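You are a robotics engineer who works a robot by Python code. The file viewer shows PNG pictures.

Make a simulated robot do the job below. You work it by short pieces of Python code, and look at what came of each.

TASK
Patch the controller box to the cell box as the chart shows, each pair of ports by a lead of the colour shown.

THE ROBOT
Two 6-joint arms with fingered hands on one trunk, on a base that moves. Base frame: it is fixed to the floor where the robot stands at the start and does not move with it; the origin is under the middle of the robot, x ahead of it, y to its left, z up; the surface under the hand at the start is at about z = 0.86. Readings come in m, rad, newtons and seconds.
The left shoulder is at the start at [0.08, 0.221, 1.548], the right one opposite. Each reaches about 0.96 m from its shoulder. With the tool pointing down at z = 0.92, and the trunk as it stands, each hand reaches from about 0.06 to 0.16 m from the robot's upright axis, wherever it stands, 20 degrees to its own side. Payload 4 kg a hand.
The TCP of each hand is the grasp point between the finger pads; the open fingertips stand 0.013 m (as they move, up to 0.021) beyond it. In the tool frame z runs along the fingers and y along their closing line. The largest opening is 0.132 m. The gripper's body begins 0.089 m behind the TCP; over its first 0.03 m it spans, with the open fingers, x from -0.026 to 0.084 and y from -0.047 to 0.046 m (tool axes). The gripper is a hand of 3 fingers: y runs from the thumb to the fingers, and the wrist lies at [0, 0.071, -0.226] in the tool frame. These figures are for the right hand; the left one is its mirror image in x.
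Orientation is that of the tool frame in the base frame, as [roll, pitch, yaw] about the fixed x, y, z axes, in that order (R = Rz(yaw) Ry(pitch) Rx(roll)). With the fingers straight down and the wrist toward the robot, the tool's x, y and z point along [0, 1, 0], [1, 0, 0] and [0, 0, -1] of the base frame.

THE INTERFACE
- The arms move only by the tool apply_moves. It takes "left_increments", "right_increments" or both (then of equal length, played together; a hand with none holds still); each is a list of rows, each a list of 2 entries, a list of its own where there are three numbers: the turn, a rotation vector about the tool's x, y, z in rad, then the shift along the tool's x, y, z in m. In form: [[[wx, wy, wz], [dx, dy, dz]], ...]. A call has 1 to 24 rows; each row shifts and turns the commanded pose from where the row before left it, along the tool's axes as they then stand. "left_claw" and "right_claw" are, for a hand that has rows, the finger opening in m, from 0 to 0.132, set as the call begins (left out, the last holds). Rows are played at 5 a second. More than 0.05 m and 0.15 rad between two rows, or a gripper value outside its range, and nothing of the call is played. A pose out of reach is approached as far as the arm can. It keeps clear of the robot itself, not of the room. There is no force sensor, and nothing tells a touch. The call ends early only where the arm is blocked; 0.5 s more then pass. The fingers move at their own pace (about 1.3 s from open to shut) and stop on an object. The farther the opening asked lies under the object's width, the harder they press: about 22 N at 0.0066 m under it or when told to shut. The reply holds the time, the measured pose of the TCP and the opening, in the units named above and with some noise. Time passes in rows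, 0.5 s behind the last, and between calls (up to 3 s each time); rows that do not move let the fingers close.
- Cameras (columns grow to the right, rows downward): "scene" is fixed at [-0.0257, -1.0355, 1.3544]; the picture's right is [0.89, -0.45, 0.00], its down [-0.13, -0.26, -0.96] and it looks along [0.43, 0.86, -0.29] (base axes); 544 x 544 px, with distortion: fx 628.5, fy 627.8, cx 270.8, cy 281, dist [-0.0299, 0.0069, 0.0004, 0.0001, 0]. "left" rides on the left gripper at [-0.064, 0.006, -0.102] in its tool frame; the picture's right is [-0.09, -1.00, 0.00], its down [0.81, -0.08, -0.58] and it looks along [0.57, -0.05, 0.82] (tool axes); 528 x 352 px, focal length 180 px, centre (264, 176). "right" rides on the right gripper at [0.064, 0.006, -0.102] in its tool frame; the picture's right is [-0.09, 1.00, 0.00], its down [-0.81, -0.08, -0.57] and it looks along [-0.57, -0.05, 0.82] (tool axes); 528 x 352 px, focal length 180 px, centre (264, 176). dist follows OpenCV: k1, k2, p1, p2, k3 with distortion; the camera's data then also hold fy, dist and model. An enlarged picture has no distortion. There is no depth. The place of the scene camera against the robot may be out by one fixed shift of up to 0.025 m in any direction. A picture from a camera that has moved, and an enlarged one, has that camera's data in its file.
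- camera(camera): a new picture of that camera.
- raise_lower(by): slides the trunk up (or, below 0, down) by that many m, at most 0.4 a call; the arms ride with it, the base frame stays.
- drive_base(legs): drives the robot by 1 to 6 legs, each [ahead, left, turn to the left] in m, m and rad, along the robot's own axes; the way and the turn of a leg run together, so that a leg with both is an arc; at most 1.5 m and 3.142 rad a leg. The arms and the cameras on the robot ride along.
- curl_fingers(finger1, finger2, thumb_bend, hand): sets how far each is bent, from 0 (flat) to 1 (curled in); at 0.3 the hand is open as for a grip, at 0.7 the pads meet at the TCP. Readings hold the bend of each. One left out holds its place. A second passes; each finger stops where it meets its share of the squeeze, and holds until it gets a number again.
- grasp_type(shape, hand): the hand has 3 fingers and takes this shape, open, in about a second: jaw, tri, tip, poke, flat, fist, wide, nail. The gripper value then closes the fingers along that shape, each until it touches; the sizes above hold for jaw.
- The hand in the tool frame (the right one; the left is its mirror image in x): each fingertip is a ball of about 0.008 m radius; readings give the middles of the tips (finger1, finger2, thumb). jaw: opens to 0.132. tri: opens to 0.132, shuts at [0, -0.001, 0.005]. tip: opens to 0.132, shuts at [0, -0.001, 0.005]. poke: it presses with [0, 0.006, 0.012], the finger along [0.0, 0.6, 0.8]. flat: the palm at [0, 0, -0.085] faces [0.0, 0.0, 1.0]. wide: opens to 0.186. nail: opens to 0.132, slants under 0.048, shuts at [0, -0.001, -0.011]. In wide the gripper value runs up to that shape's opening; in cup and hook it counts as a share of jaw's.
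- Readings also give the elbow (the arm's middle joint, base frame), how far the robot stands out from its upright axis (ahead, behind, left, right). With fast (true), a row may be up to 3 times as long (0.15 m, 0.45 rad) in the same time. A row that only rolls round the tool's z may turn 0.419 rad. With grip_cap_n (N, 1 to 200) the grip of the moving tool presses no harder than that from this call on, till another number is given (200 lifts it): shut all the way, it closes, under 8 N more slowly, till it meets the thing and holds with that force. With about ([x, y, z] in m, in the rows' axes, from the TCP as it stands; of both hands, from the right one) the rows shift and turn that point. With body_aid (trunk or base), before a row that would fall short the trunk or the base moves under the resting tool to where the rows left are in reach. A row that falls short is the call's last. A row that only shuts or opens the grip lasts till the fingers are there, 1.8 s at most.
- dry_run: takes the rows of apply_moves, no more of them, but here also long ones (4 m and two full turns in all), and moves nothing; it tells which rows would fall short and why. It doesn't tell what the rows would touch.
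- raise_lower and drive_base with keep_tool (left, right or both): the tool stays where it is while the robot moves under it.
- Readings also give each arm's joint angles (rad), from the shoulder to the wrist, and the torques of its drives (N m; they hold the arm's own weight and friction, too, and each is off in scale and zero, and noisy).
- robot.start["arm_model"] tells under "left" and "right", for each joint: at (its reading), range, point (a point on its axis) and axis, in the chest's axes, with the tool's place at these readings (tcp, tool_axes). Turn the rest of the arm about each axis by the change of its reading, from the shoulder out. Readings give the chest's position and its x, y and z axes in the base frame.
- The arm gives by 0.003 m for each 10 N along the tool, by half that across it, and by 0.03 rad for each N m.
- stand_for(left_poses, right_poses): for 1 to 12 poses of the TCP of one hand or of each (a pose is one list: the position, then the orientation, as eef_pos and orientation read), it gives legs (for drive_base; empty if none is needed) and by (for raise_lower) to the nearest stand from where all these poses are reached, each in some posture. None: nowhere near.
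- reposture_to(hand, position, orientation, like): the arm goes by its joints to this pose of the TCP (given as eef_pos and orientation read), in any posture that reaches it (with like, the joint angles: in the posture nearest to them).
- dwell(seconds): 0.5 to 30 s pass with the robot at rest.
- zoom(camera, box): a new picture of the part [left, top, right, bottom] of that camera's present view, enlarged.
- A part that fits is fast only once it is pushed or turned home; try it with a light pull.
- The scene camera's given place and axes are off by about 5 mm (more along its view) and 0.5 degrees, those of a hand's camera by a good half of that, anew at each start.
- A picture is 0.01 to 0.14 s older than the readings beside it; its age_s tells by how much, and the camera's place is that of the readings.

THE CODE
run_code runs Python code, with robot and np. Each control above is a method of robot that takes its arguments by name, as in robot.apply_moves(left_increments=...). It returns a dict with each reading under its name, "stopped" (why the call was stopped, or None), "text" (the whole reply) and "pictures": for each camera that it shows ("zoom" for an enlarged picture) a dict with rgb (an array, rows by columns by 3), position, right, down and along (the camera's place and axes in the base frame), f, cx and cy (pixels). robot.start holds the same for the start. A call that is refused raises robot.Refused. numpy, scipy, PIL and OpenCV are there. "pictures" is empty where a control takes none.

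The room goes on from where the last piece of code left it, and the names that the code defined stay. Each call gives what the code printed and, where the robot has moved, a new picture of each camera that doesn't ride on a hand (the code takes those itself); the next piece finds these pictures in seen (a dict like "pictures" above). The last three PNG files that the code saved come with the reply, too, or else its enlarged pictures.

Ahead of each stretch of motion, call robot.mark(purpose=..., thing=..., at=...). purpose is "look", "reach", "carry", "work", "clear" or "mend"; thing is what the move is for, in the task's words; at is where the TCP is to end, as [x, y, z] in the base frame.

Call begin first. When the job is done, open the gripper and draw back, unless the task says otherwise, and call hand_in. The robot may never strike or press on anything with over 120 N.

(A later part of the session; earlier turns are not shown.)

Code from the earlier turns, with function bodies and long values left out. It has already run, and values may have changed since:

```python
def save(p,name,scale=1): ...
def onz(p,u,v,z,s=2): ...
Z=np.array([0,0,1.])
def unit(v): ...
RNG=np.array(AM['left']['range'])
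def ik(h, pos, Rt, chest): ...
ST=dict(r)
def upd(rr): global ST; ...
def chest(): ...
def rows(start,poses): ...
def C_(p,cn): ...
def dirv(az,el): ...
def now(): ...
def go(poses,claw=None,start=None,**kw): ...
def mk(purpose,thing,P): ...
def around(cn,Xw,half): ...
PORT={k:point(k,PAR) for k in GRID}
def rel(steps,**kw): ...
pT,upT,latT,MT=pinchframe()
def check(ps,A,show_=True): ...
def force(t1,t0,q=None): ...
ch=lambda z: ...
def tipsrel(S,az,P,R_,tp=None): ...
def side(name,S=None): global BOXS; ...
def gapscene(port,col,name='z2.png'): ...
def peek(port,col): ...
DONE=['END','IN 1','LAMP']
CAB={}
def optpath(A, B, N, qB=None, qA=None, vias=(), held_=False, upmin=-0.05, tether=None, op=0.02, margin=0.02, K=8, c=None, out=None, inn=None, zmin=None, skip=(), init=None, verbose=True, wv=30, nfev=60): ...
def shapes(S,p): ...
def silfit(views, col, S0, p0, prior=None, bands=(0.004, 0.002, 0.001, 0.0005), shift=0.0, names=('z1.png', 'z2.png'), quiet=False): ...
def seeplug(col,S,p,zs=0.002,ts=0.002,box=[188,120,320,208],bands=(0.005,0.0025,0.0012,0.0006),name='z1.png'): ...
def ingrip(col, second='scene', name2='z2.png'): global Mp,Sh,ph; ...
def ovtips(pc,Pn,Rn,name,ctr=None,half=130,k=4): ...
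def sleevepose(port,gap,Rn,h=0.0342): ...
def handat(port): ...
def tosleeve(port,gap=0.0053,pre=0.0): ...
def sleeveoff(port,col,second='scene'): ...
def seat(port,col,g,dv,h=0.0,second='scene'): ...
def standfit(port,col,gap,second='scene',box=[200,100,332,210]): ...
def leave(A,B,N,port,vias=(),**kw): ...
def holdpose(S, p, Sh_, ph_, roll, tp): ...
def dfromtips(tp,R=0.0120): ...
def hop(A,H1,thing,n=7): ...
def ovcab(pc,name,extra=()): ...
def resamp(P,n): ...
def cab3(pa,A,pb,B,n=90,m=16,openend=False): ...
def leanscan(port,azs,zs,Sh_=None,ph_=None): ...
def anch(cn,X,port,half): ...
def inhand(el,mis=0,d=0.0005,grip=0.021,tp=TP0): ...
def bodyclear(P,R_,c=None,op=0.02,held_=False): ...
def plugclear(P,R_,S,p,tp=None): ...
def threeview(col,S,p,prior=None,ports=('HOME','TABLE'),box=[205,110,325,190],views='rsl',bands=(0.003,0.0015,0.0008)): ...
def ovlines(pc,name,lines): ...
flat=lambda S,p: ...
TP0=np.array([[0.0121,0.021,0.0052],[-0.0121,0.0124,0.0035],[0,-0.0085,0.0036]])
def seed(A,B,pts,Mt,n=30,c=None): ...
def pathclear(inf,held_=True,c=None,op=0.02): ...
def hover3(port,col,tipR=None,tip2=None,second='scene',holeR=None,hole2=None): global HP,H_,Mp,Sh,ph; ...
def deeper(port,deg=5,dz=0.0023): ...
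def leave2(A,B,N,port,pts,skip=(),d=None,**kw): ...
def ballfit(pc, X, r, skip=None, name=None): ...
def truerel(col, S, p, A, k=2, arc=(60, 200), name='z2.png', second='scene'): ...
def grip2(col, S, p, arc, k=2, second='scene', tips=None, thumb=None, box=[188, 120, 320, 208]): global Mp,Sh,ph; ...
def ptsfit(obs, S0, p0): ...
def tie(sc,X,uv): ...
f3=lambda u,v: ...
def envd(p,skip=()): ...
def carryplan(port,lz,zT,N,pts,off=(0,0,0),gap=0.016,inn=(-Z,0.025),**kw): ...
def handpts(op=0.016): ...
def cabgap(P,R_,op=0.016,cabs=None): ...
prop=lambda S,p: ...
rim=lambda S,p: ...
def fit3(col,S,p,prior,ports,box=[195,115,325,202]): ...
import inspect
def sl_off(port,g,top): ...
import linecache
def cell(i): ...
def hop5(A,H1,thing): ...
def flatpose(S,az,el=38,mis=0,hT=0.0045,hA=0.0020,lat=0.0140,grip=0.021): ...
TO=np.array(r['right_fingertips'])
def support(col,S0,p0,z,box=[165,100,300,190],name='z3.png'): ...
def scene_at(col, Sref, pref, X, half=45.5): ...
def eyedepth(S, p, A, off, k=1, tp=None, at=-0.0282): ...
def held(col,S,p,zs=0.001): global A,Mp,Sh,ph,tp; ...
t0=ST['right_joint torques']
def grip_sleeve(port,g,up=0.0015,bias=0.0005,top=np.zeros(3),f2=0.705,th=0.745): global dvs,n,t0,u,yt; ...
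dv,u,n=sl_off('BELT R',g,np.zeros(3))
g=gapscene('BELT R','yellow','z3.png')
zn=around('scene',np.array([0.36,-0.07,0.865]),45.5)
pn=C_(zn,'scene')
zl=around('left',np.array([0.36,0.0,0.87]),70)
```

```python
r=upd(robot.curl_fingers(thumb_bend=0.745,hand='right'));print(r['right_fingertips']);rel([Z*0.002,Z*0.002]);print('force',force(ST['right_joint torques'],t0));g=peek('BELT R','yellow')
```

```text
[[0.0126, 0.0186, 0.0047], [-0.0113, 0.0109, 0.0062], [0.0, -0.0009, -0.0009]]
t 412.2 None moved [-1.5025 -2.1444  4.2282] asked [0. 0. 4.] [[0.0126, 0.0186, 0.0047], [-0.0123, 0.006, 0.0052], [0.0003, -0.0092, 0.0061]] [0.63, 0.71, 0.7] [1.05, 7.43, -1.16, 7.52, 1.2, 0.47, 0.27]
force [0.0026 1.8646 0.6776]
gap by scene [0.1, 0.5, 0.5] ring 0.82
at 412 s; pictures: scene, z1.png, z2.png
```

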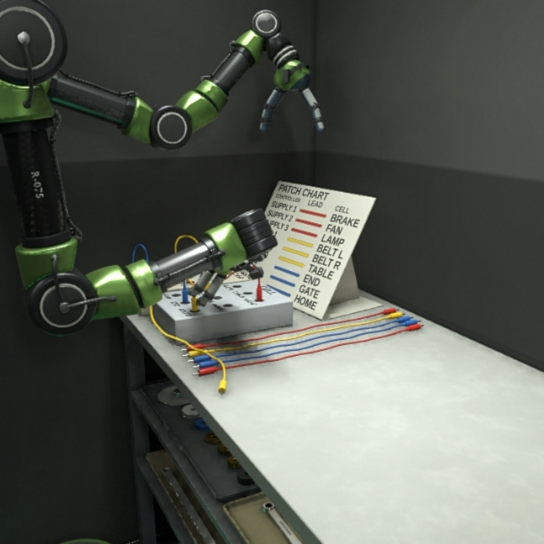

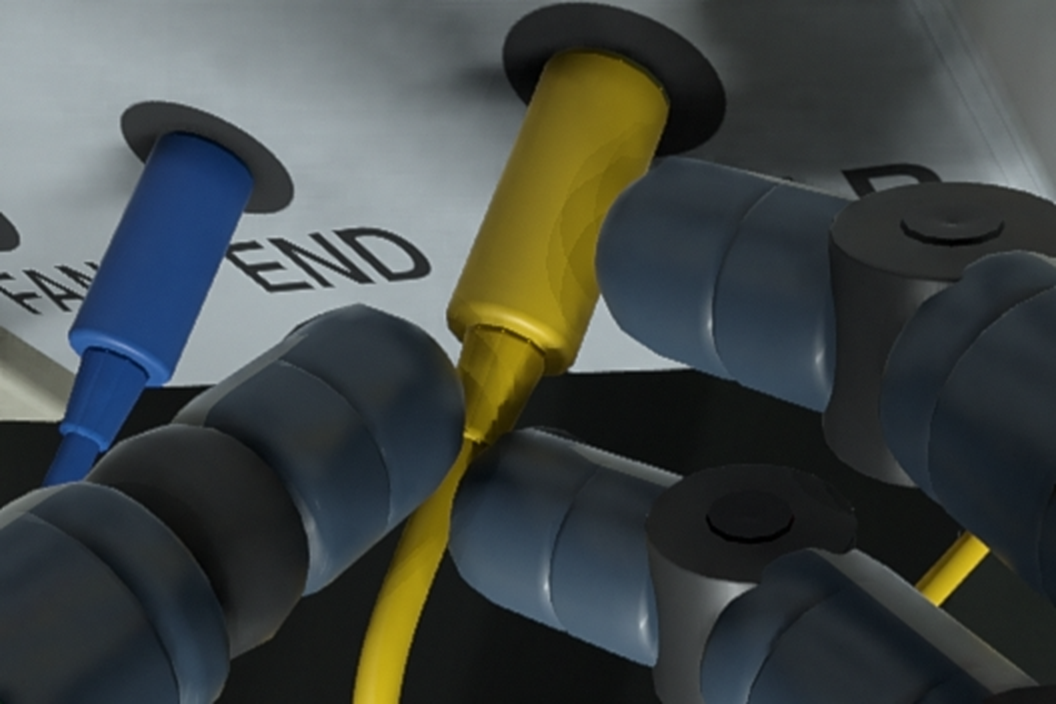

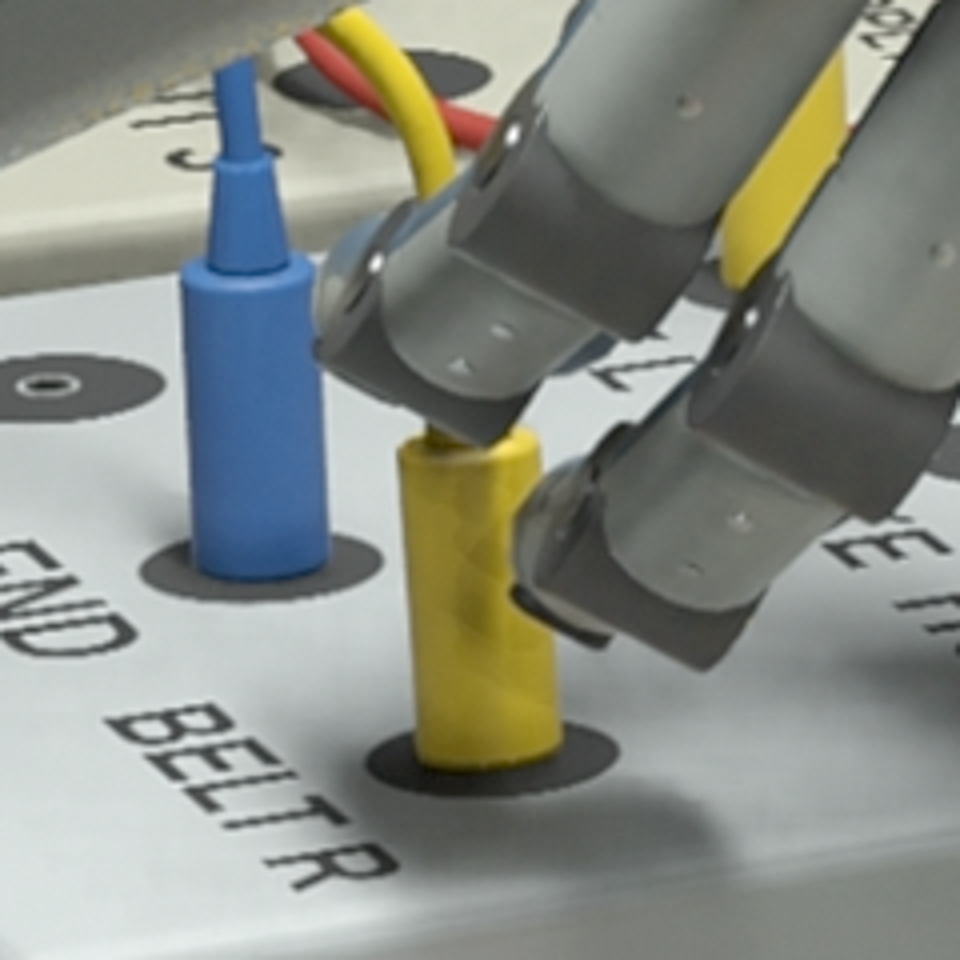

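```python
DONE.append('BELT R')
S0=onz(pn,602,737,0.865);E0=onz(pn,635,605,0.865);p0=unit(S0-E0);print(S0,E0,np.degrees(np.arctan2(p0[1],p0[0])))
flatp=lambda S,p:[(S[2]-0.865)/0.0002,p[2]/0.01]
Sn,pn_=silfit([(pn,[])],'yellow',S0,p0,prior=flatp,bands=(0.004,0.002,0.001),names=('z1.png',))
NEAR={}
for i,(uv,col) in {4:((342,528),'red'),3:((345,443),'blue'),2:((280,377),'blue'),1:((217,312),'yellow'),0:((198,244),'red')}.items():
    S0=onz(pn,*uv,0.865);NEAR[i]=(S0,dirv(np.pi,0));print(i,S0)
NEAR[4]=silfit([(pn,[])],'red',*NEAR[4],prior=flatp,bands=(0.002,0.001),names=('z2.png',))
az=np.arctan2(pn_[1],pn_[0]);G=flatpose(Sn,az,38,0);a,b=inhand(37,0,d=0)
for z in(1.30,1.36,1.42,1.48,1.54):
    print(z,'flat',bodyclear(*G,c=ch(z)))
    for azb in(-112,-130,-150,180):
        St=np.array([0.349,-0.048,0.877])+dirv(np.radians(azb),0)*0.005;print('     ',azb,bodyclear(*holdpose(St,dirv(np.radians(azb),0),a,b,8,TP0),c=ch(z)))
```

```text
[ 0.3423 -0.1348  0.865 ] [ 0.3633 -0.0966  0.865 ] -118.83526406056609
S [ 0.3426 -0.1341  0.865 ] az -118.4 tilt -0.5 misfit [0.144] shift [] bleed [0.7]
4 [ 0.3344 -0.0514  0.865 ]
3 [ 0.3459 -0.022   0.865 ]
2 [0.3457 0.0068 0.865 ]
1 [0.3457 0.0362 0.865 ]
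0 [0.3527 0.0649 0.865 ]
S [ 0.334  -0.0512  0.865 ] az -175.5 tilt 0.8 misfit [0.153] shift [] bleed [0.7]
1.3 flat ([-0.36, -0.17, 0.0, 2.17, -0.86, -1.74, 2.94], 0.06, {'table': -1, 'plugs': 34})
      -112 ([-0.64, -0.11, 0.0, 2.12, -0.94, -1.84, 3.02], -0.01, {'table': 7, 'cell': 14, 'plugs': -5})
      -130 ([-0.53, 0.01, 0.0, 1.99, -0.98, -1.99, 3.14], -0.13, {'table': 7, 'cell': 27, 'plugs': -7, 'cables': 27})
      -150 ([-0.4, 0.12, 0.0, 1.86, -1.01, -2.15, -3.01], -0.14, {'table': 7, 'plugs': 9})
      180 ([-0.19, 0.22, 0.0, 1.73, -0.97, -2.37, -2.77], -0.36, {'table': 7})
1.36 flat ([-0.36, -0.21, 0.0, 2.02, -0.84, -1.62, 3.08], -0.08, {'table': -1, 'plugs': 34})
      -112 ([-0.64, -0.15, 0.0, 1.98, -0.91, -1.74, -3.12], -0.12, {'table': 7, 'cell': 14, 'plugs': -5})
      -130 ([-0.53, -0.02, 0.0, 1.85, -0.93, -1.89, -2.99], 0.01, {'table': 7, 'cell': 27, 'plugs': -7, 'cables': 28})
      -150 ([-0.4, 0.09, 0.0, 1.73, -0.92, -2.05, -2.84], -0.04, {'table': 7, 'plugs': 19})
      180 ([-0.19, 0.19, 0.0, 1.59, -0.85, -2.27, -2.59], -0.26, {'table': 7})
1.42 flat ([-0.36, -0.21, 0.0, 1.86, -0.84, -1.51, -3.07], -0.07, {'table': -1, 'plugs': 34})
      -112 ([-0.64, -0.16, 0.0, 1.81, -0.89, -1.63, -2.98], 0.02, {'table': 7, 'cell': 14, 'plugs': -5})
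      -130 ([-0.53, -0.03, 0.0, 1.69, -0.89, -1.78, -2.85], 0.15, {'table': 7, 'cell': 27, 'plugs': -7, 'cables': 28})
      -150 ([-0.4, 0.08, 0.0, 1.56, -0.86, -1.94, -2.7], 0.07, {'table': 7, 'plugs': 22})
      180 ([-0.19, 0.19, 0.0, 1.42, -0.76, -2.15, -2.43], -0.14, {'table': 7})
1.48 flat ([-0.36, -0.2, 0.0, 1.66, -0.86, -1.39, -2.94], 0.06, {'table': -1, 'plugs': 34})
      -112 ([-0.64, -0.14, 0.0, 1.62, -0.89, -1.52, -2.85], 0.16, {'table': 7, 'cell': 15, 'plugs': -5})
      -130 ([-0.53, -0.02, 0.0, 1.49, -0.87, -1.67, -2.71], 0.29, {'table': 7, 'cell': 27, 'plugs': -6, 'cables': 28})
      -150 ([-0.4, 0.1, 0.0, 1.36, -0.82, -1.82, -2.55], 0.19, {'table': 7, 'plugs': 22})
      180 ([-0.19, 0.22, 0.0, 1.21, -0.69, -2.01, -2.29], 0.0, {'table': 7})
1.54 flat ([-0.36, -0.15, 0.0, 1.44, -0.89, -1.28, -2.8], 0.21, {'table': -1, 'plugs': 34})
      -112 ([-0.64, -0.09, 0.0, 1.39, -0.91, -1.4, -2.7], 0.3, {'table': 7, 'cell': 15, 'plugs': -5})
      -130 ([-0.53, 0.03, 0.0, 1.25, -0.86, -1.55, -2.57], 0.43, {'table': 7, 'cell': 27, 'plugs': -6, 'cables': 28})
      -150 ([-0.4, 0.16, 0.0, 1.1, -0.79, -1.68, -2.41], 0.33, {'table': 7, 'plugs': 22})
      180 ([-0.19, 0.29, 0.0, 0.91, -0.64, -1.84, -2.15], 0.17, {'table': 7})
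at 412 s; pictures: z1.png, z2.png
```

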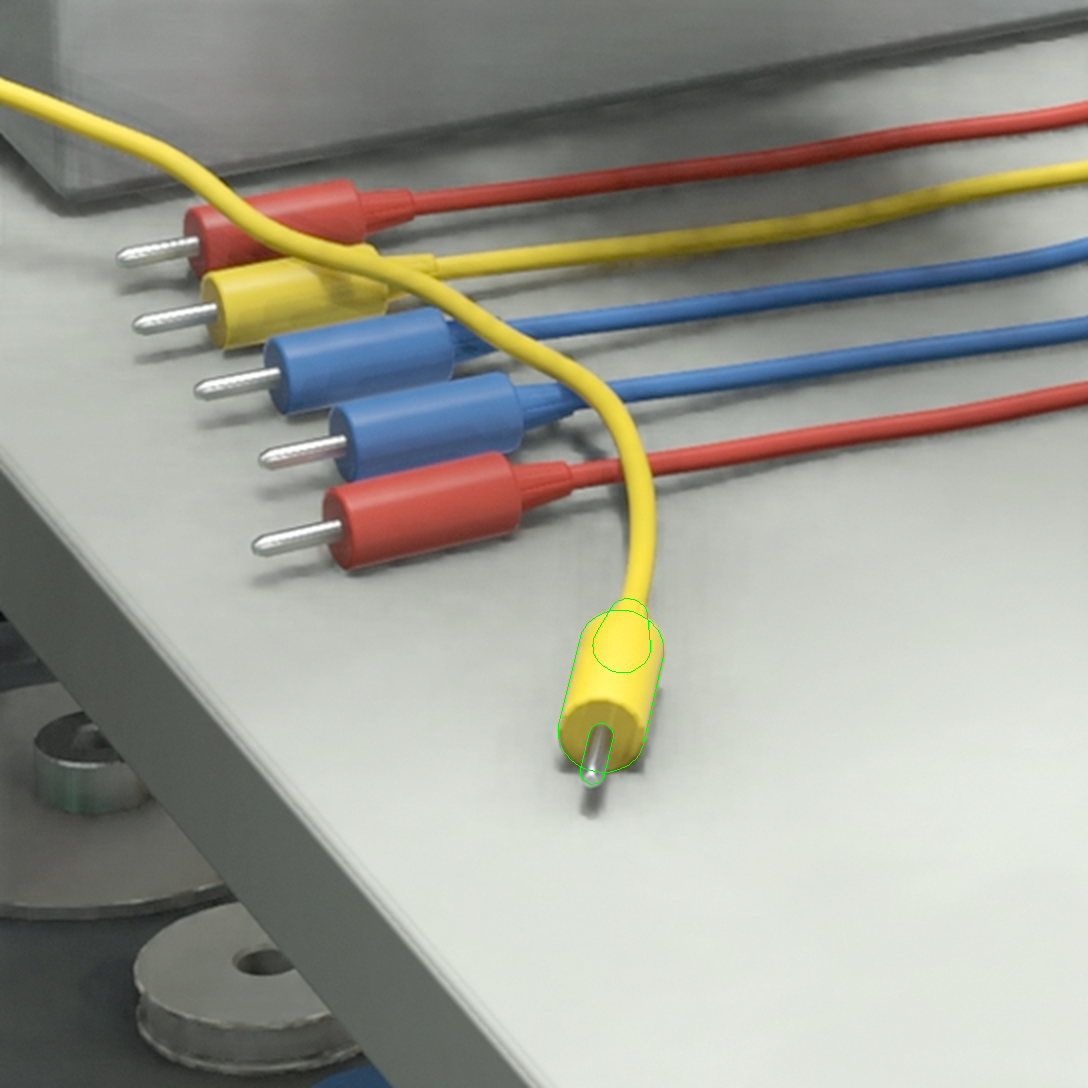

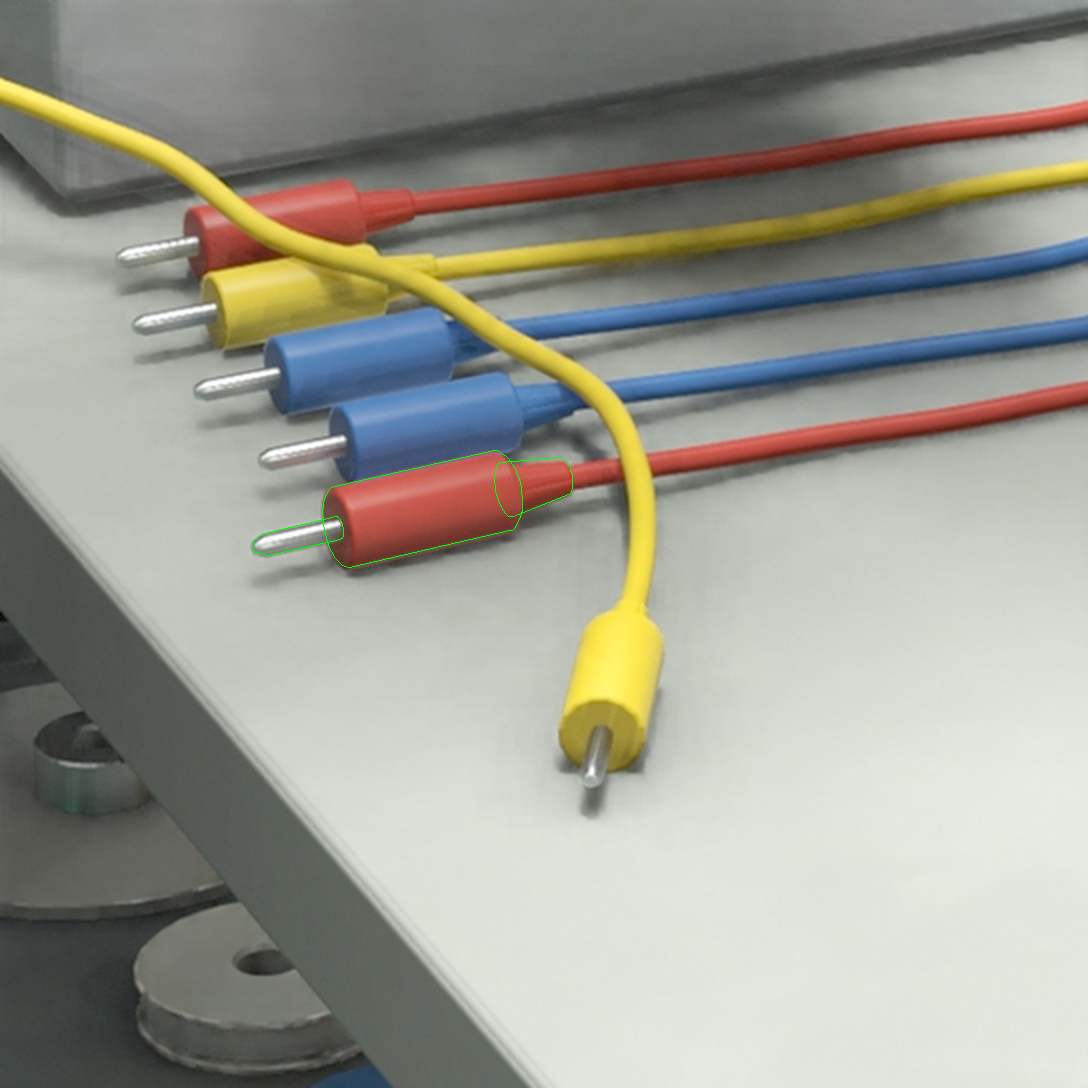

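```python
def preshape():
    global TO
    r=upd(robot.curl_fingers(finger1=0.625,finger2=0.625,thumb_bend=0.69,hand='right'));TO=np.array(r['right_fingertips']);print(TO.tolist())
Pn,Rn=now();d_=unit(-Rn[:,2]+[0,0,0.2]);yt=unit(Rn[:,1]*[1,1,0])
mk('clear','yellow plug in BELT R',Pn+d_*0.03+[0,0,0.12]);preshape()
rel([d_*0.005-yt*0.003,d_*0.012-yt*0.001,d_*0.013]);r=upd(robot.raise_lower(by=1.54-ST['chest position'][2]));print(r['stopped'],r['chest position'])
print(gapscene('BELT R','yellow','z3.png'))
X=np.array([0.37,0.05,0.93]);sc=anch('scene',X,'HOME',75);save(sc,'z1.png',2);lc=anch('left',X,'HOME',60);save(lc,'z2.png',2)
```

```text
[[0.0119, 0.0211, 0.0049], [-0.012, 0.0211, 0.0055], [-0.0003, -0.0109, 0.0056]]
t 414.6 None moved [ 11.1224 -10.734   23.7965] asked [ 10.7621 -10.5821  25.0611] [[0.0119, 0.0211, 0.0049], [-0.0119, 0.021, 0.0058], [-0.0003, -0.0109, 0.0056]] [0.62, 0.62, 0.7] [1.69, 8.28, -1.33, 7.44, 0.87, 0.36, 0.19]
None [0.0045, 0.1695, 1.5404]
gap by scene [0.2, 0.2, 0.2] ring 0.82
0.0002
scene ring 1.0
left ring 1.0
at 417 s; pictures: scene, z3.png, z1.png, z2.png
```

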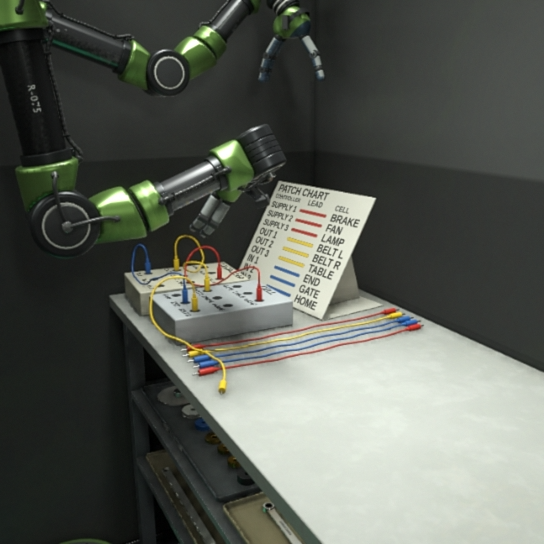

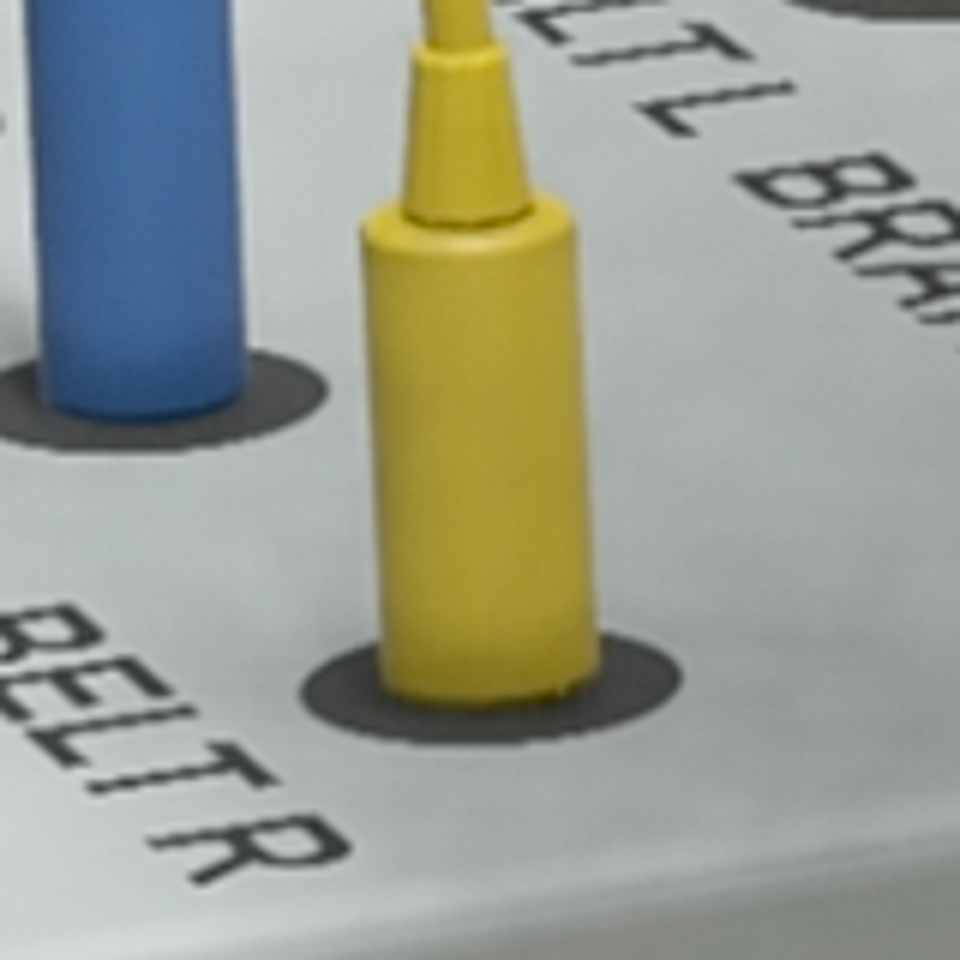

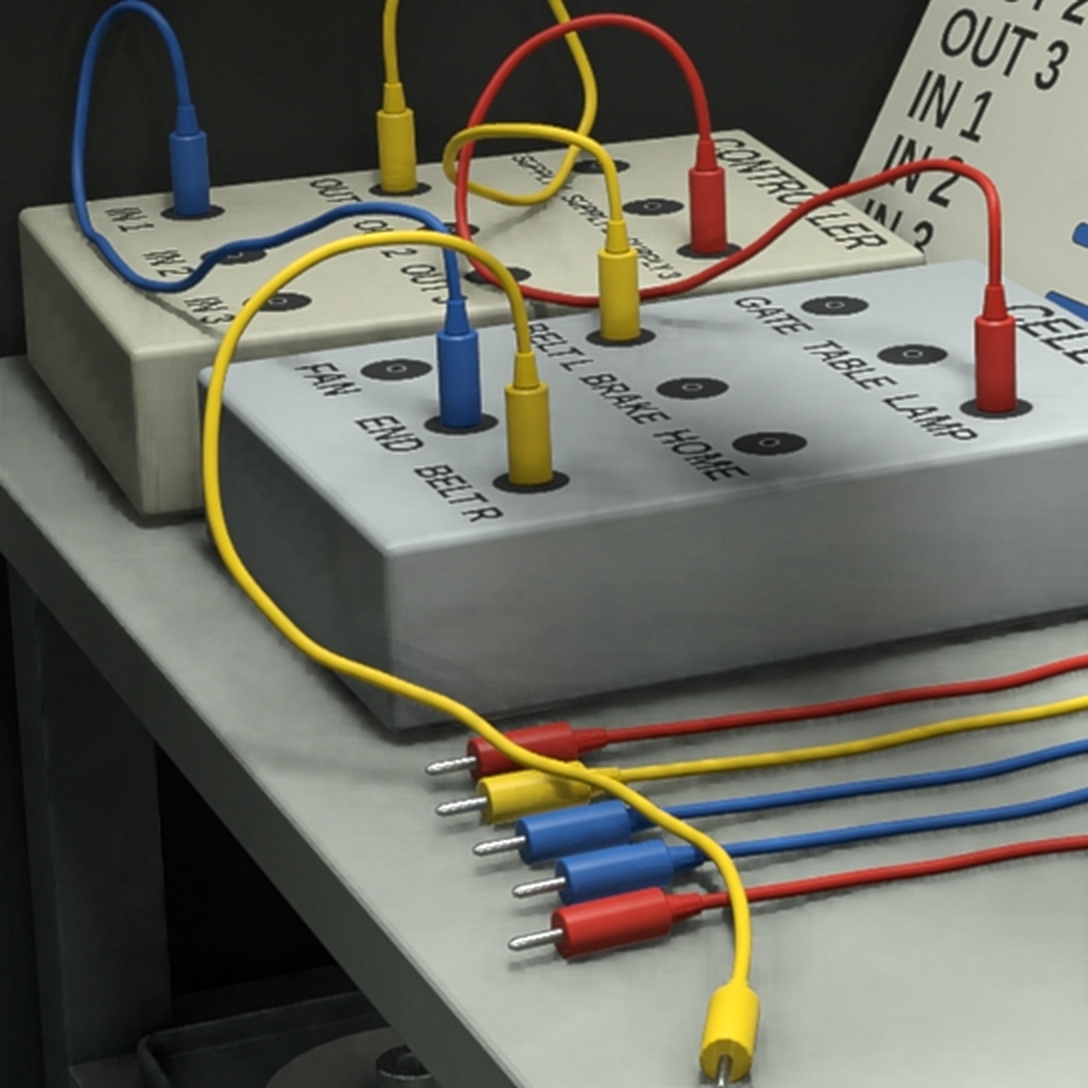

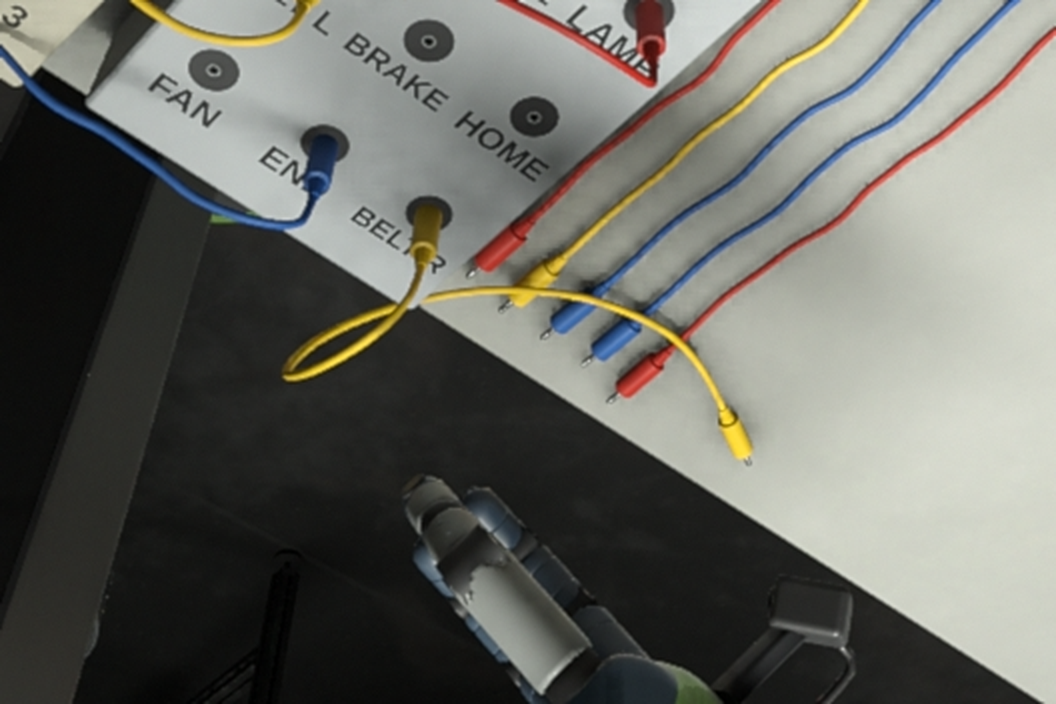

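```python
CAB['y5']=cab3(sc,[(525,352),(518,305),(495,268),(450,243),(390,238),(330,252),(275,285),(232,335),(214,400),(210,480),(222,545),(260,600),(315,652),(400,686),(460,712),(510,750),(580,772),(630,797),(680,828),(725,865),(742,920),(741,980)],
 lc,[(423,262),(412,292),(385,328),(345,357),(305,375),(288,375),(300,355),(335,332),(385,312),(440,297),(500,290),(560,294),(620,310),(665,335),(700,365),(724,408)]);print(np.round(CAB['y5'],3).tolist())
X=np.array([0.46,0.33,0.96]); sc=anch('scene',X,'IN 3',58); save(sc,'z1.png',2); lc=anch('left',X+[0,0.0,0],'SUPPLY 2',85); save(lc,'z2.png',2)
```

```text
miss 1.0 mm, length 0.416
[[0.396, 0.136, 0.96], [0.383, 0.139, 0.984], [0.358, 0.144, 0.991], [0.331, 0.146, 0.983], [0.312, 0.142, 0.964], [0.304, 0.133, 0.939], [0.304, 0.119, 0.916], [0.315, 0.101, 0.898], [0.332, 0.082, 0.887], [0.349, 0.061, 0.88], [0.362, 0.038, 0.874], [0.374, 0.013, 0.872], [0.38, -0.014, 0.87], [0.381, -0.042, 0.869], [0.375, -0.069, 0.866], [0.364, -0.094, 0.866]]
scene ring 0.76
left ring 1.0
at 417 s; pictures: z1.png, z2.png
```

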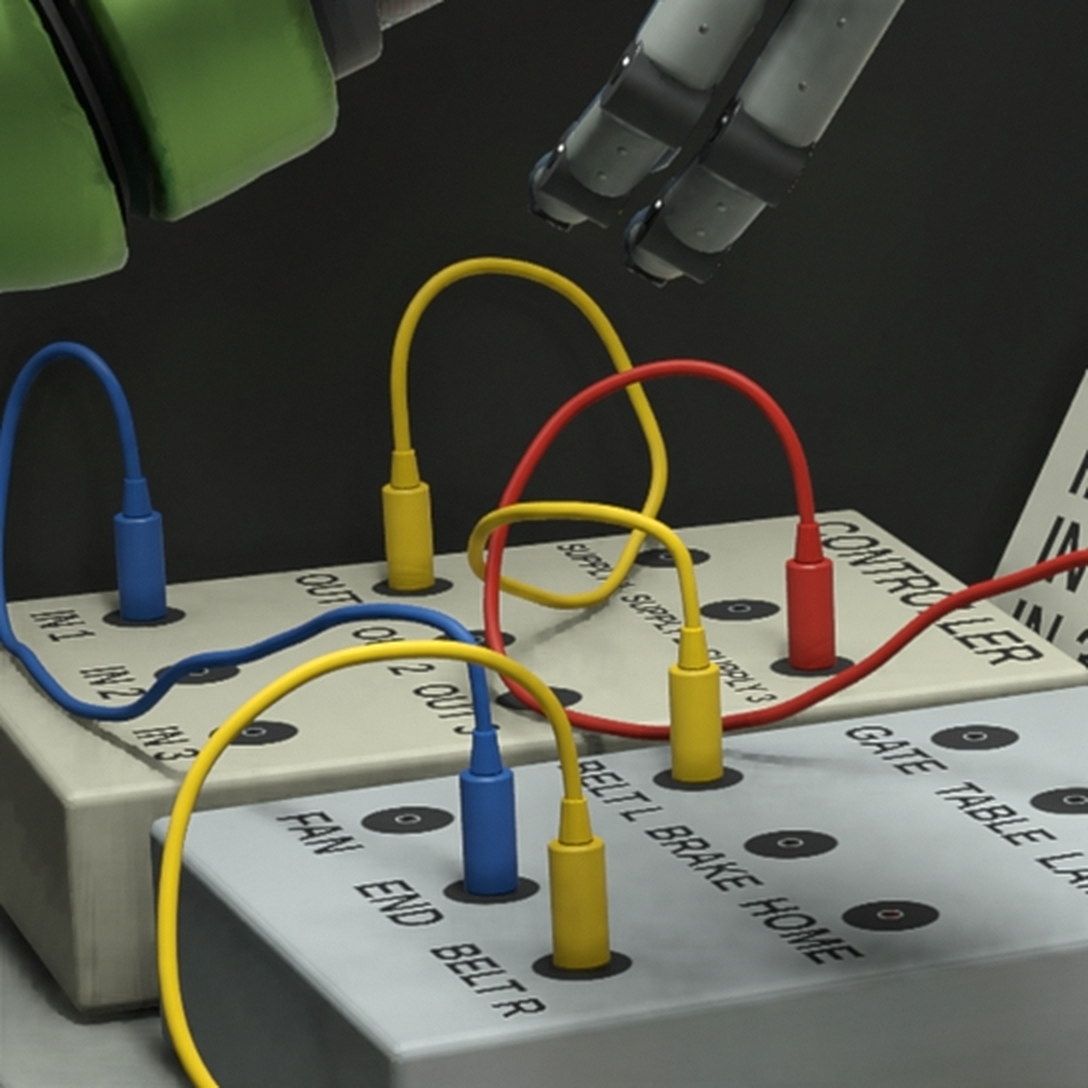

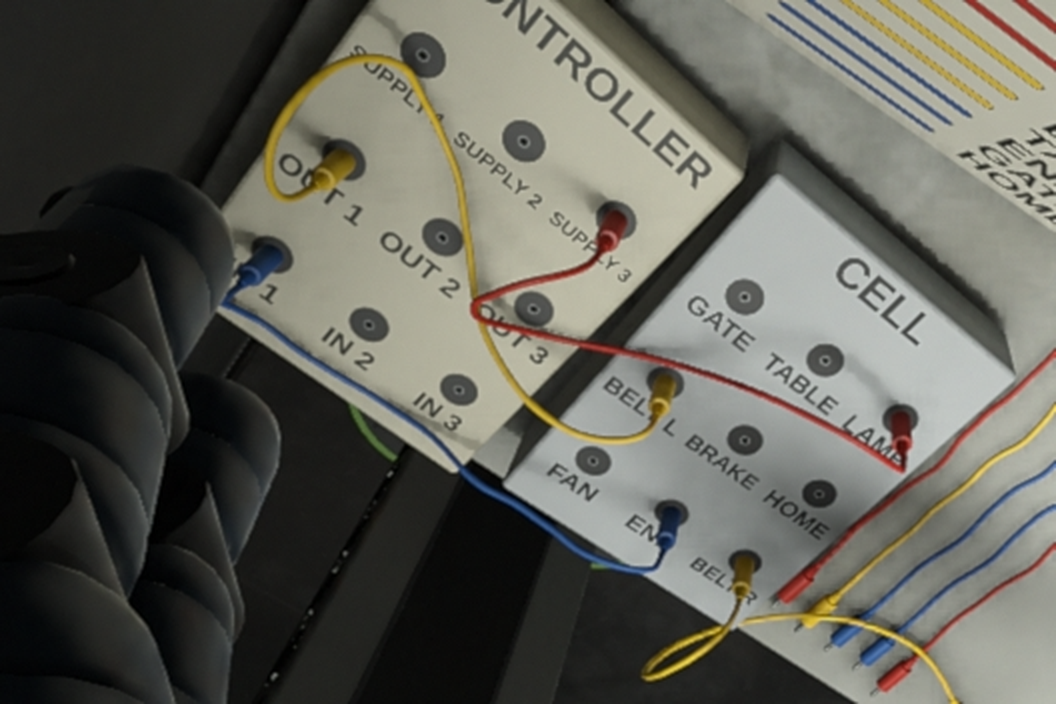

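```python
CAB['yel6']=cab3(sc,[(692,628),(685,570),(660,530),(610,513),(550,508),(500,517),(475,545),(485,575),(520,595),(570,603),(612,585),(640,540),(658,480),(650,425),(622,355),(585,298),(535,270),(480,265),(430,290),(403,345),(398,400),(403,450)],
 lc,[(657,418),(640,435),(605,440),(565,428),(525,398),(495,355),(478,305),(468,250),(458,185),(440,125),(415,78),(390,61),(350,64),(305,90),(275,135),(268,175),(283,197),(305,192),(315,183)],m=20);print(np.round((CAB['yel6']-PORT['OUT 2'])*1e3).astype(int).tolist())
ovcab(sc,'z1.png');ovcab(lc,'z2.png')
a,b=inhand(38);y5=CAB.pop('y5');leanscan('OUT 2',list(range(-5,-181,-15))+[165,150],(1.36,1.42,1.48,1.54),a,b);CAB['y5']=y5
```

```text
miss 0.8 mm, length 0.414
[[8, -143, 41], [2, -134, 60], [-9, -117, 63], [-17, -97, 59], [-20, -77, 50], [-16, -57, 41], [-9, -40, 31], [2, -24, 21], [16, -9, 12], [31, 6, 6], [46, 21, 5], [60, 37, 9], [71, 54, 18], [75, 65, 35], [71, 73, 55], [59, 77, 72], [39, 76, 81], [19, 71, 78], [6, 64, 63], [3, 61, 42]]
-5 [(1.36, np.float64(0.28)), (1.42, np.float64(0.31))] q7 1.84 plugs -1 chart 112 {'red8': (1, -5), 'yel6': (-6, 39)}
-20 [(1.36, np.float64(0.44)), (1.42, np.float64(0.51)), (1.48, np.float64(0.54))] q7 2.17 plugs -6 chart 126 {'red8': (2, -6), 'yel6': (-7, 51)}
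-35 [(1.36, np.float64(0.41)), (1.42, np.float64(0.56)), (1.48, np.float64(0.73)), (1.54, np.float64(0.6))] q7 2.20 plugs 8 chart 135 {'red8': (0, 14), 'yel6': (-9, 34)}
-50 [(1.36, np.float64(0.2)), (1.42, np.float64(0.34)), (1.48, np.float64(0.51)), (1.54, np.float64(0.72))] q7 2.42 plugs 5 chart 150 {'red8': (-5, 16), 'yel6': (-10, 21)}
-65 [(1.42, np.float64(0.08)), (1.48, np.float64(0.24)), (1.54, np.float64(0.46))] q7 2.69 plugs 13 chart 170 {'red8': (-11, 17), 'yel6': (-8, 8)}
-80 [(1.36, np.float64(0.08))] q7 -2.92 plugs 17 chart 195 {'red8': (-5, 13), 'yel6': (-8, 3)}
-95 [(1.36, np.float64(0.52)), (1.42, np.float64(0.53)), (1.48, np.float64(0.56)), (1.54, np.float64(0.6))] q7 -2.42 plugs 0 chart 200 {'red8': (-13, 15), 'yel6': (-1, 3)}
-110 [(1.36, np.float64(0.63)), (1.42, np.float64(0.76)), (1.48, np.float64(0.91)), (1.54, np.float64(0.97))] q7 -1.77 plugs 11 chart 201 {'red8': (-15, 19), 'yel6': (3, 1)}
-125 [(1.36, np.float64(0.68)), (1.42, np.float64(0.8)), (1.48, np.float64(0.86)), (1.54, np.float64(0.86))] q7 -1.42 plugs 38 chart 202 {'red8': (-12, 24), 'yel6': (8, 23)}
-140 [(1.36, np.float64(0.6)), (1.42, np.float64(0.69)), (1.48, np.float64(0.77)), (1.54, np.float64(0.78))] q7 -1.21 plugs 34 chart 205 {'red8': (-9, 27), 'yel6': (11, 44)}
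-155 [(1.36, np.float64(0.37)), (1.42, np.float64(0.43)), (1.48, np.float64(0.5)), (1.54, np.float64(0.57))] q7 -1.04 plugs 27 chart 209 {'red8': (-6, 29), 'yel6': (8, 49)}
-170 [(1.36, np.float64(0.14)), (1.42, np.float64(0.19)), (1.48, np.float64(0.26)), (1.54, np.float64(0.34))] q7 -0.86 plugs 13 chart 214 {'red8': (-1, 34), 'yel6': (6, 54)}
165 -
150 -
at 417 s; pictures: z1.png, z2.png
```

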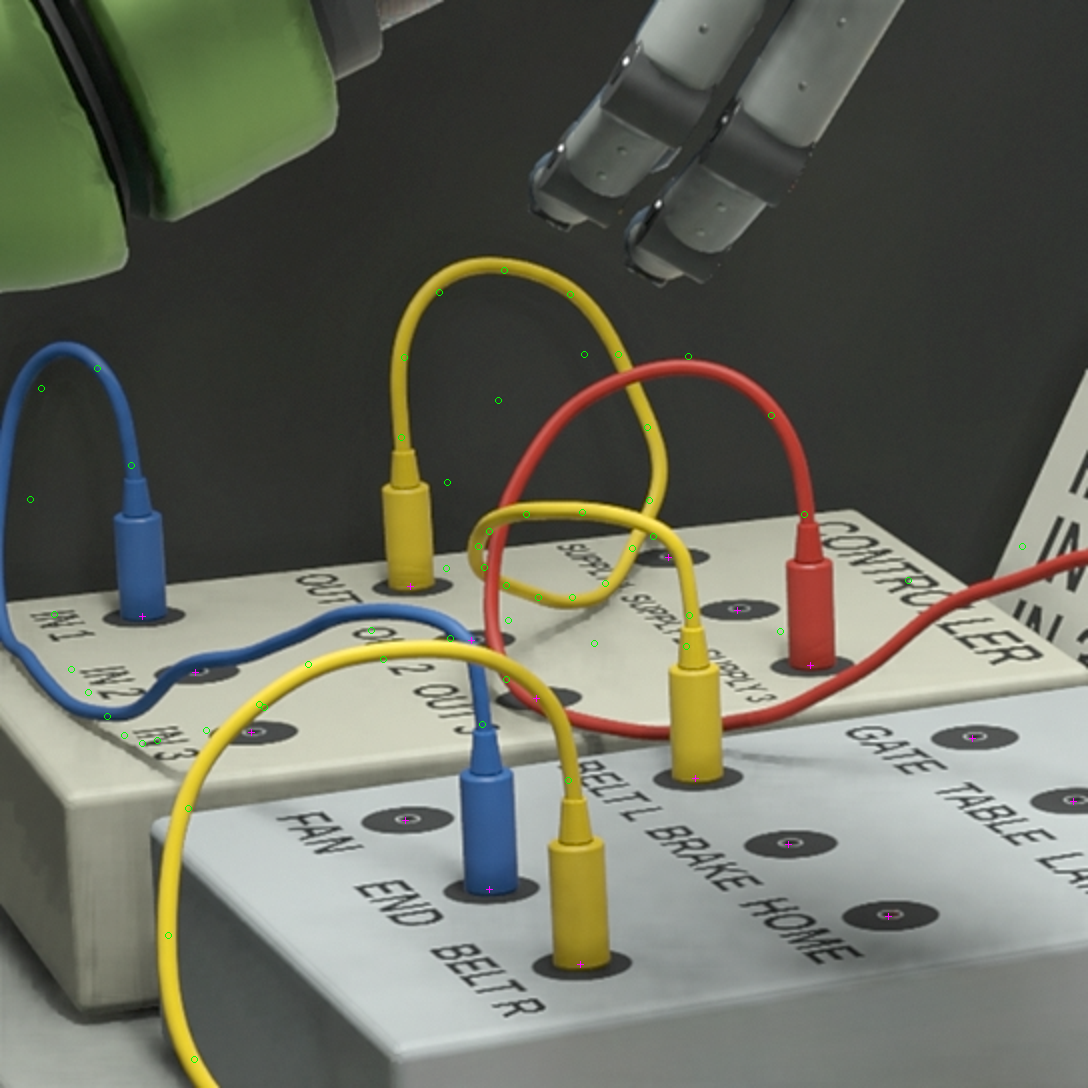

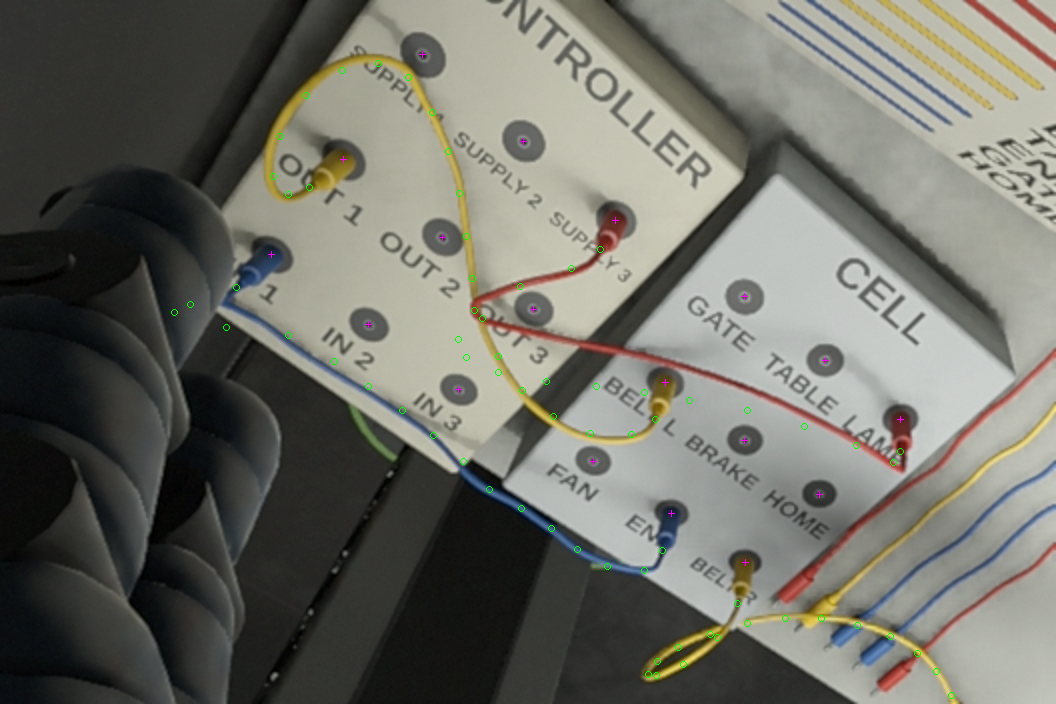

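```python
rd=cab3(lc,[(603,250),(590,266),(550,280),(505,293),(478,303),(474,314),(490,322),(540,335),(620,355),(700,378),(780,405),(850,440),(890,465),(903,470),(902,450)],
 sc,[(806,522),(798,455),(770,400),(725,372),(675,367),(615,383),(560,418),(515,480),(493,560),(491,630),(515,685),(570,718),(650,732),(730,724),(800,703),(870,660),(940,610),(1000,583),(1088,555)],openend=True,m=16)
CAB['red8']=np.vstack([rd,[[0.547,0.145,0.98],[0.544,0.136,0.957]]]);print(np.round(CAB['red8'],3).tolist())
CAB['blue1'][-5:]=[[0.352,0.43,0.93],[0.355,0.455,0.955],[0.366,0.475,0.982],[0.384,0.47,0.987],[0.391,0.46,0.96]]
a,b=inhand(38);y5=CAB.pop('y5');leanscan('OUT 2',range(-125,-171,-15),(1.54,),a,b);CAB['y5']=y5[:11]
G=flatpose(Sn,az,38,0);A=now();B=(G[0]+[0,0,0.018],G[1]);qB=[x for x in ik('right',*B,chest()) if x[0][5]<0][0][0];print(qB,ST['right_joint angles'],RNG)
ps,inf=optpath(A,B,40,qB=qB,inn=(-Z,0.02),margin=0.03);print(np.round([p+R_@MT for p,R_ in ps][::3],3).tolist());pathclear(inf,False);print(np.round(inf['Q'][::5],2))
```

```text
miss 0.7 mm, length 0.351
[[0.531, 0.332, 0.961], [0.527, 0.338, 0.983], [0.512, 0.351, 0.994], [0.492, 0.361, 0.991], [0.473, 0.363, 0.978], [0.46, 0.358, 0.959], [0.452, 0.346, 0.941], [0.451, 0.328, 0.927], [0.458, 0.306, 0.922], [0.469, 0.285, 0.922], [0.48, 0.266, 0.927], [0.493, 0.248, 0.936], [0.506, 0.233, 0.948], [0.52, 0.219, 0.961], [0.531, 0.202, 0.972], [0.54, 0.183, 0.982], [0.547, 0.145, 0.98], [0.544, 0.136, 0.957]]
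-125 [(1.54, np.float64(0.86))] q7 -1.22 plugs 38 chart 202 {'red8': (-2, 33), 'yel6': (8, 22)}
-140 [(1.54, np.float64(0.78))] q7 -1.03 plugs 35 chart 205 {'red8': (-8, 40), 'yel6': (11, 44)}
-155 [(1.54, np.float64(0.57))] q7 -0.86 plugs 27 chart 209 {'red8': (-10, 46), 'yel6': (8, 49)}
-170 [(1.54, np.float64(0.34))] q7 -0.66 plugs 13 chart 214 {'red8': (-4, 52), 'yel6': (6, 54)}
[-0.3601 -0.1676  0.      1.5099 -0.879  -1.3096 -2.8394] [0.019, -0.002, 0.0, 1.948, 1.211, -1.669, 2.539] [[-1.8675  1.8675]
 [-1.1519  2.1642]
 [ 0.      0.    ]
 [ 0.0349  2.5656]
 [-2.8623  2.8623]
 [-2.0071  2.0071]
 [-3.002   3.002 ]]
{'cost': 5.25, 'pen': {'len': 0.07, 'rot': 0.4, 'q': 0.19, 'acc': 0.22, 'qacc': 0.2, 'lim': 0.19, 'wstep': 3.92, 'clear': 0.06}, 'clear': {'table': 0.027, 'cell': 0.029, 'plugs': 0.031, 'cables': 0.029}, 'wmax': 0.156, 'vmax': 0.034}
[[0.401, 0.121, 1.097], [0.402, 0.079, 1.015], [0.407, 0.049, 0.934], [0.414, 0.037, 0.901], [0.419, 0.042, 0.896], [0.419, 0.045, 0.899], [0.417, 0.021, 0.902], [0.404, -0.028, 0.901], [0.391, -0.074, 0.903], [0.387, -0.105, 0.912], [0.378, -0.122, 0.919], [0.367, -0.124, 0.92], [0.356, -0.117, 0.91], [0.355, -0.116, 0.883]]
table [99, 99, 99, 99, 99, 99, 82, 62, 47, 37, 32, 30, 29, 30, 29, 29, 29, 29, 29, 29, 28, 28, 27, 28, 29, 32, 36, 40, 44, 47, 50, 52, 53, 54, 54, 53, 50, 44, 33, 22, 17]
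cell [99, 99, 99, 99, 84, 64, 41, 29, 29, 29, 29, 29, 30, 30, 32, 31, 29, 31, 37, 48, 62, 78, 95, 99, 99, 99, 99, 99, 99, 99, 99, 99, 99, 99, 99, 99, 99, 99, 99, 92, 83]
cables [99, 96, 85, 69, 51, 47, 48, 49, 55, 53, 48, 46, 44, 40, 36, 33, 31, 29, 30, 34, 41, 52, 58, 65, 76, 89, 99, 99, 99, 99, 99, 99, 99, 99, 99, 99, 99, 96, 73, 56, 48]
[[ 0.02  0.    0.    1.93  1.21 -1.66  2.53]
 [ 0.06 -0.01  0.    1.72  1.06 -1.86  1.73]
 [ 0.02 -0.08  0.    1.64  0.73 -1.87  0.89]
 [-0.06 -0.15  0.    1.72  0.43 -1.87  0.22]
 [ 0.03 -0.17  0.    1.76  0.07 -1.88 -0.62]
 [ 0.15 -0.07  0.    1.68 -0.31 -1.87 -1.51]
 [ 0.06  0.01  0.    1.59 -0.62 -1.77 -2.14]
 [-0.15 -0.07  0.    1.61 -0.77 -1.57 -2.6 ]
 [-0.36 -0.17  0.    1.51 -0.88 -1.31 -2.84]]
at 417 s; pictures: 1792_zoom.png
```

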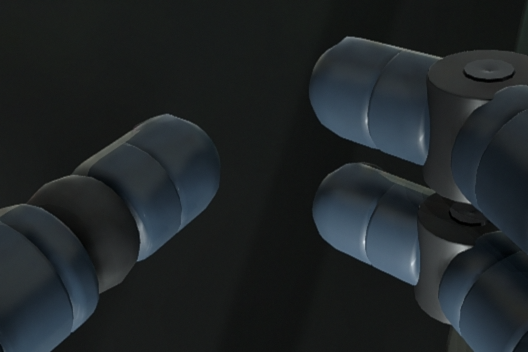

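```python
ks=[k for k in linecache.cache if not k.startswith('/usr') and 'site-packages' not in k]
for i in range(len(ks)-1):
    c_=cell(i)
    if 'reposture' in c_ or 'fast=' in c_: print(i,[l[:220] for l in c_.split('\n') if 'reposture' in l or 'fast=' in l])
src=inspect.getsource(optpath).replace('def optpath(A,B,N,','def optpath(A,B,N,wlim=0.138,qlim=0.2,').replace('-0.138)*60','-wlim)*60').replace('np.abs(dQ)-0.2)*20','np.abs(dQ)-qlim)*20')
linecache.cache['optsrc']=(len(src),None,src.splitlines(True),'optsrc');exec(compile(src,'optsrc','exec'))
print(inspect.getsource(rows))
ps,inf=optpath(A,B,24,wlim=0.3,qlim=0.35,qB=qB,inn=(-Z,0.03),margin=0.05);print(np.round([p+R_@MT for p,R_ in ps][::2],3).tolist());pathclear(inf,False);print(np.round(inf['Q'][::4],2))
```

```text
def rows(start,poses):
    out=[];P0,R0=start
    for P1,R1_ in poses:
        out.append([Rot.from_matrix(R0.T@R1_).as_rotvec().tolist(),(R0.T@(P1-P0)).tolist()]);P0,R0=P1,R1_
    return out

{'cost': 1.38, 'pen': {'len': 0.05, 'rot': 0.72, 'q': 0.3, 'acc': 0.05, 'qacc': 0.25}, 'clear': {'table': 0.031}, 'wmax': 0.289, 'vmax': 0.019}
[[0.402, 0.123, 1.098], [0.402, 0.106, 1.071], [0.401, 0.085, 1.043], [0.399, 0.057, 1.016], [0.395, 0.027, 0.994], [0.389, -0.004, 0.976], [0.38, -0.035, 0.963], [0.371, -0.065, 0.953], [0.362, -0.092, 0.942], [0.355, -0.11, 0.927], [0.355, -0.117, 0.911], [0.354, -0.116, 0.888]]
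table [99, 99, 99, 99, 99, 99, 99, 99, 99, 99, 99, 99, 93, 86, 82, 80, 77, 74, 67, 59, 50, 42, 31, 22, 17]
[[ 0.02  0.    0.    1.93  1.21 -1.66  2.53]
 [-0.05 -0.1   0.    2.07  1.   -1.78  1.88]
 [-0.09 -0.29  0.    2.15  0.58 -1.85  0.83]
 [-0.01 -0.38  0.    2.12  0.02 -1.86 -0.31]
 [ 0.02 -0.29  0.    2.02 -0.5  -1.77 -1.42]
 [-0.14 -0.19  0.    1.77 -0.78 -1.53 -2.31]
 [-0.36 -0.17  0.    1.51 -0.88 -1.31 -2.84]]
at 417 s; pictures: none, as the robot has not moved
```

```python
if check(ps,A):
    mk('reach','second yellow lead, second plug',G[0]);go(ps,start=A,fast=True);print(ST['right_joint angles'],ST['right_fingertips'])
```

```text
right 24 rows; far: [] min margin 0.14 max step 0.29 end q [-0.36 -0.17  0.    1.51 -0.88 -1.31 -2.84]
right clear {'table': (0.017, 23, 2), 'back': (0.388, 0, 8), 'left': (0.37, 0, 2), 'cell': (0.084, 23, 9), 'ctrl': (0.219, 23, 10), 'chart': (0.275, 23, 6)}
every row is in reach
t 422.0 err [ 2.3407 -1.1991  2.0763] mm [ 0.0035 -0.003   0.0021] w 0.0199 cz 1.5405
[-0.367, -0.173, 0.0, 1.531, -0.874, -1.319, -2.848] [[0.0119, 0.0211, 0.0049], [-0.0119, 0.021, 0.0058], [-0.0003, -0.0109, 0.0056]]
at 422 s; pictures: scene
```

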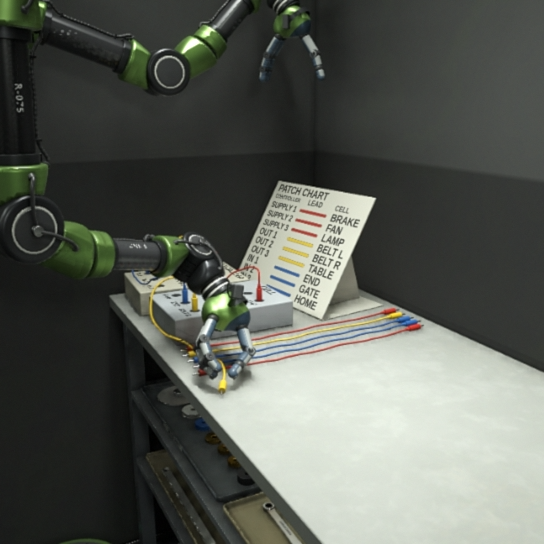

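```python
Sg,pg,A=seeplug('yellow',Sn,pn_,zs=0.0001);print(tipsrel(Sg,np.arctan2(pg[1],pg[0]),*A,tp=ST['right_fingertips']).tolist());zA=side('z2.png',Sg+[0.005,0.015,0.012])
```

```text
S [ 0.342  -0.1337  0.865 ] az -117.1 tilt -0.5 misfit [0.152] shift [] bleed [0.8]
[[5.2, -5.7, 40.4], [17.4, -15.4, 22.5], [20.7, 18.3, 21.6]]
at 422 s; pictures: z1.png, z2.png
```

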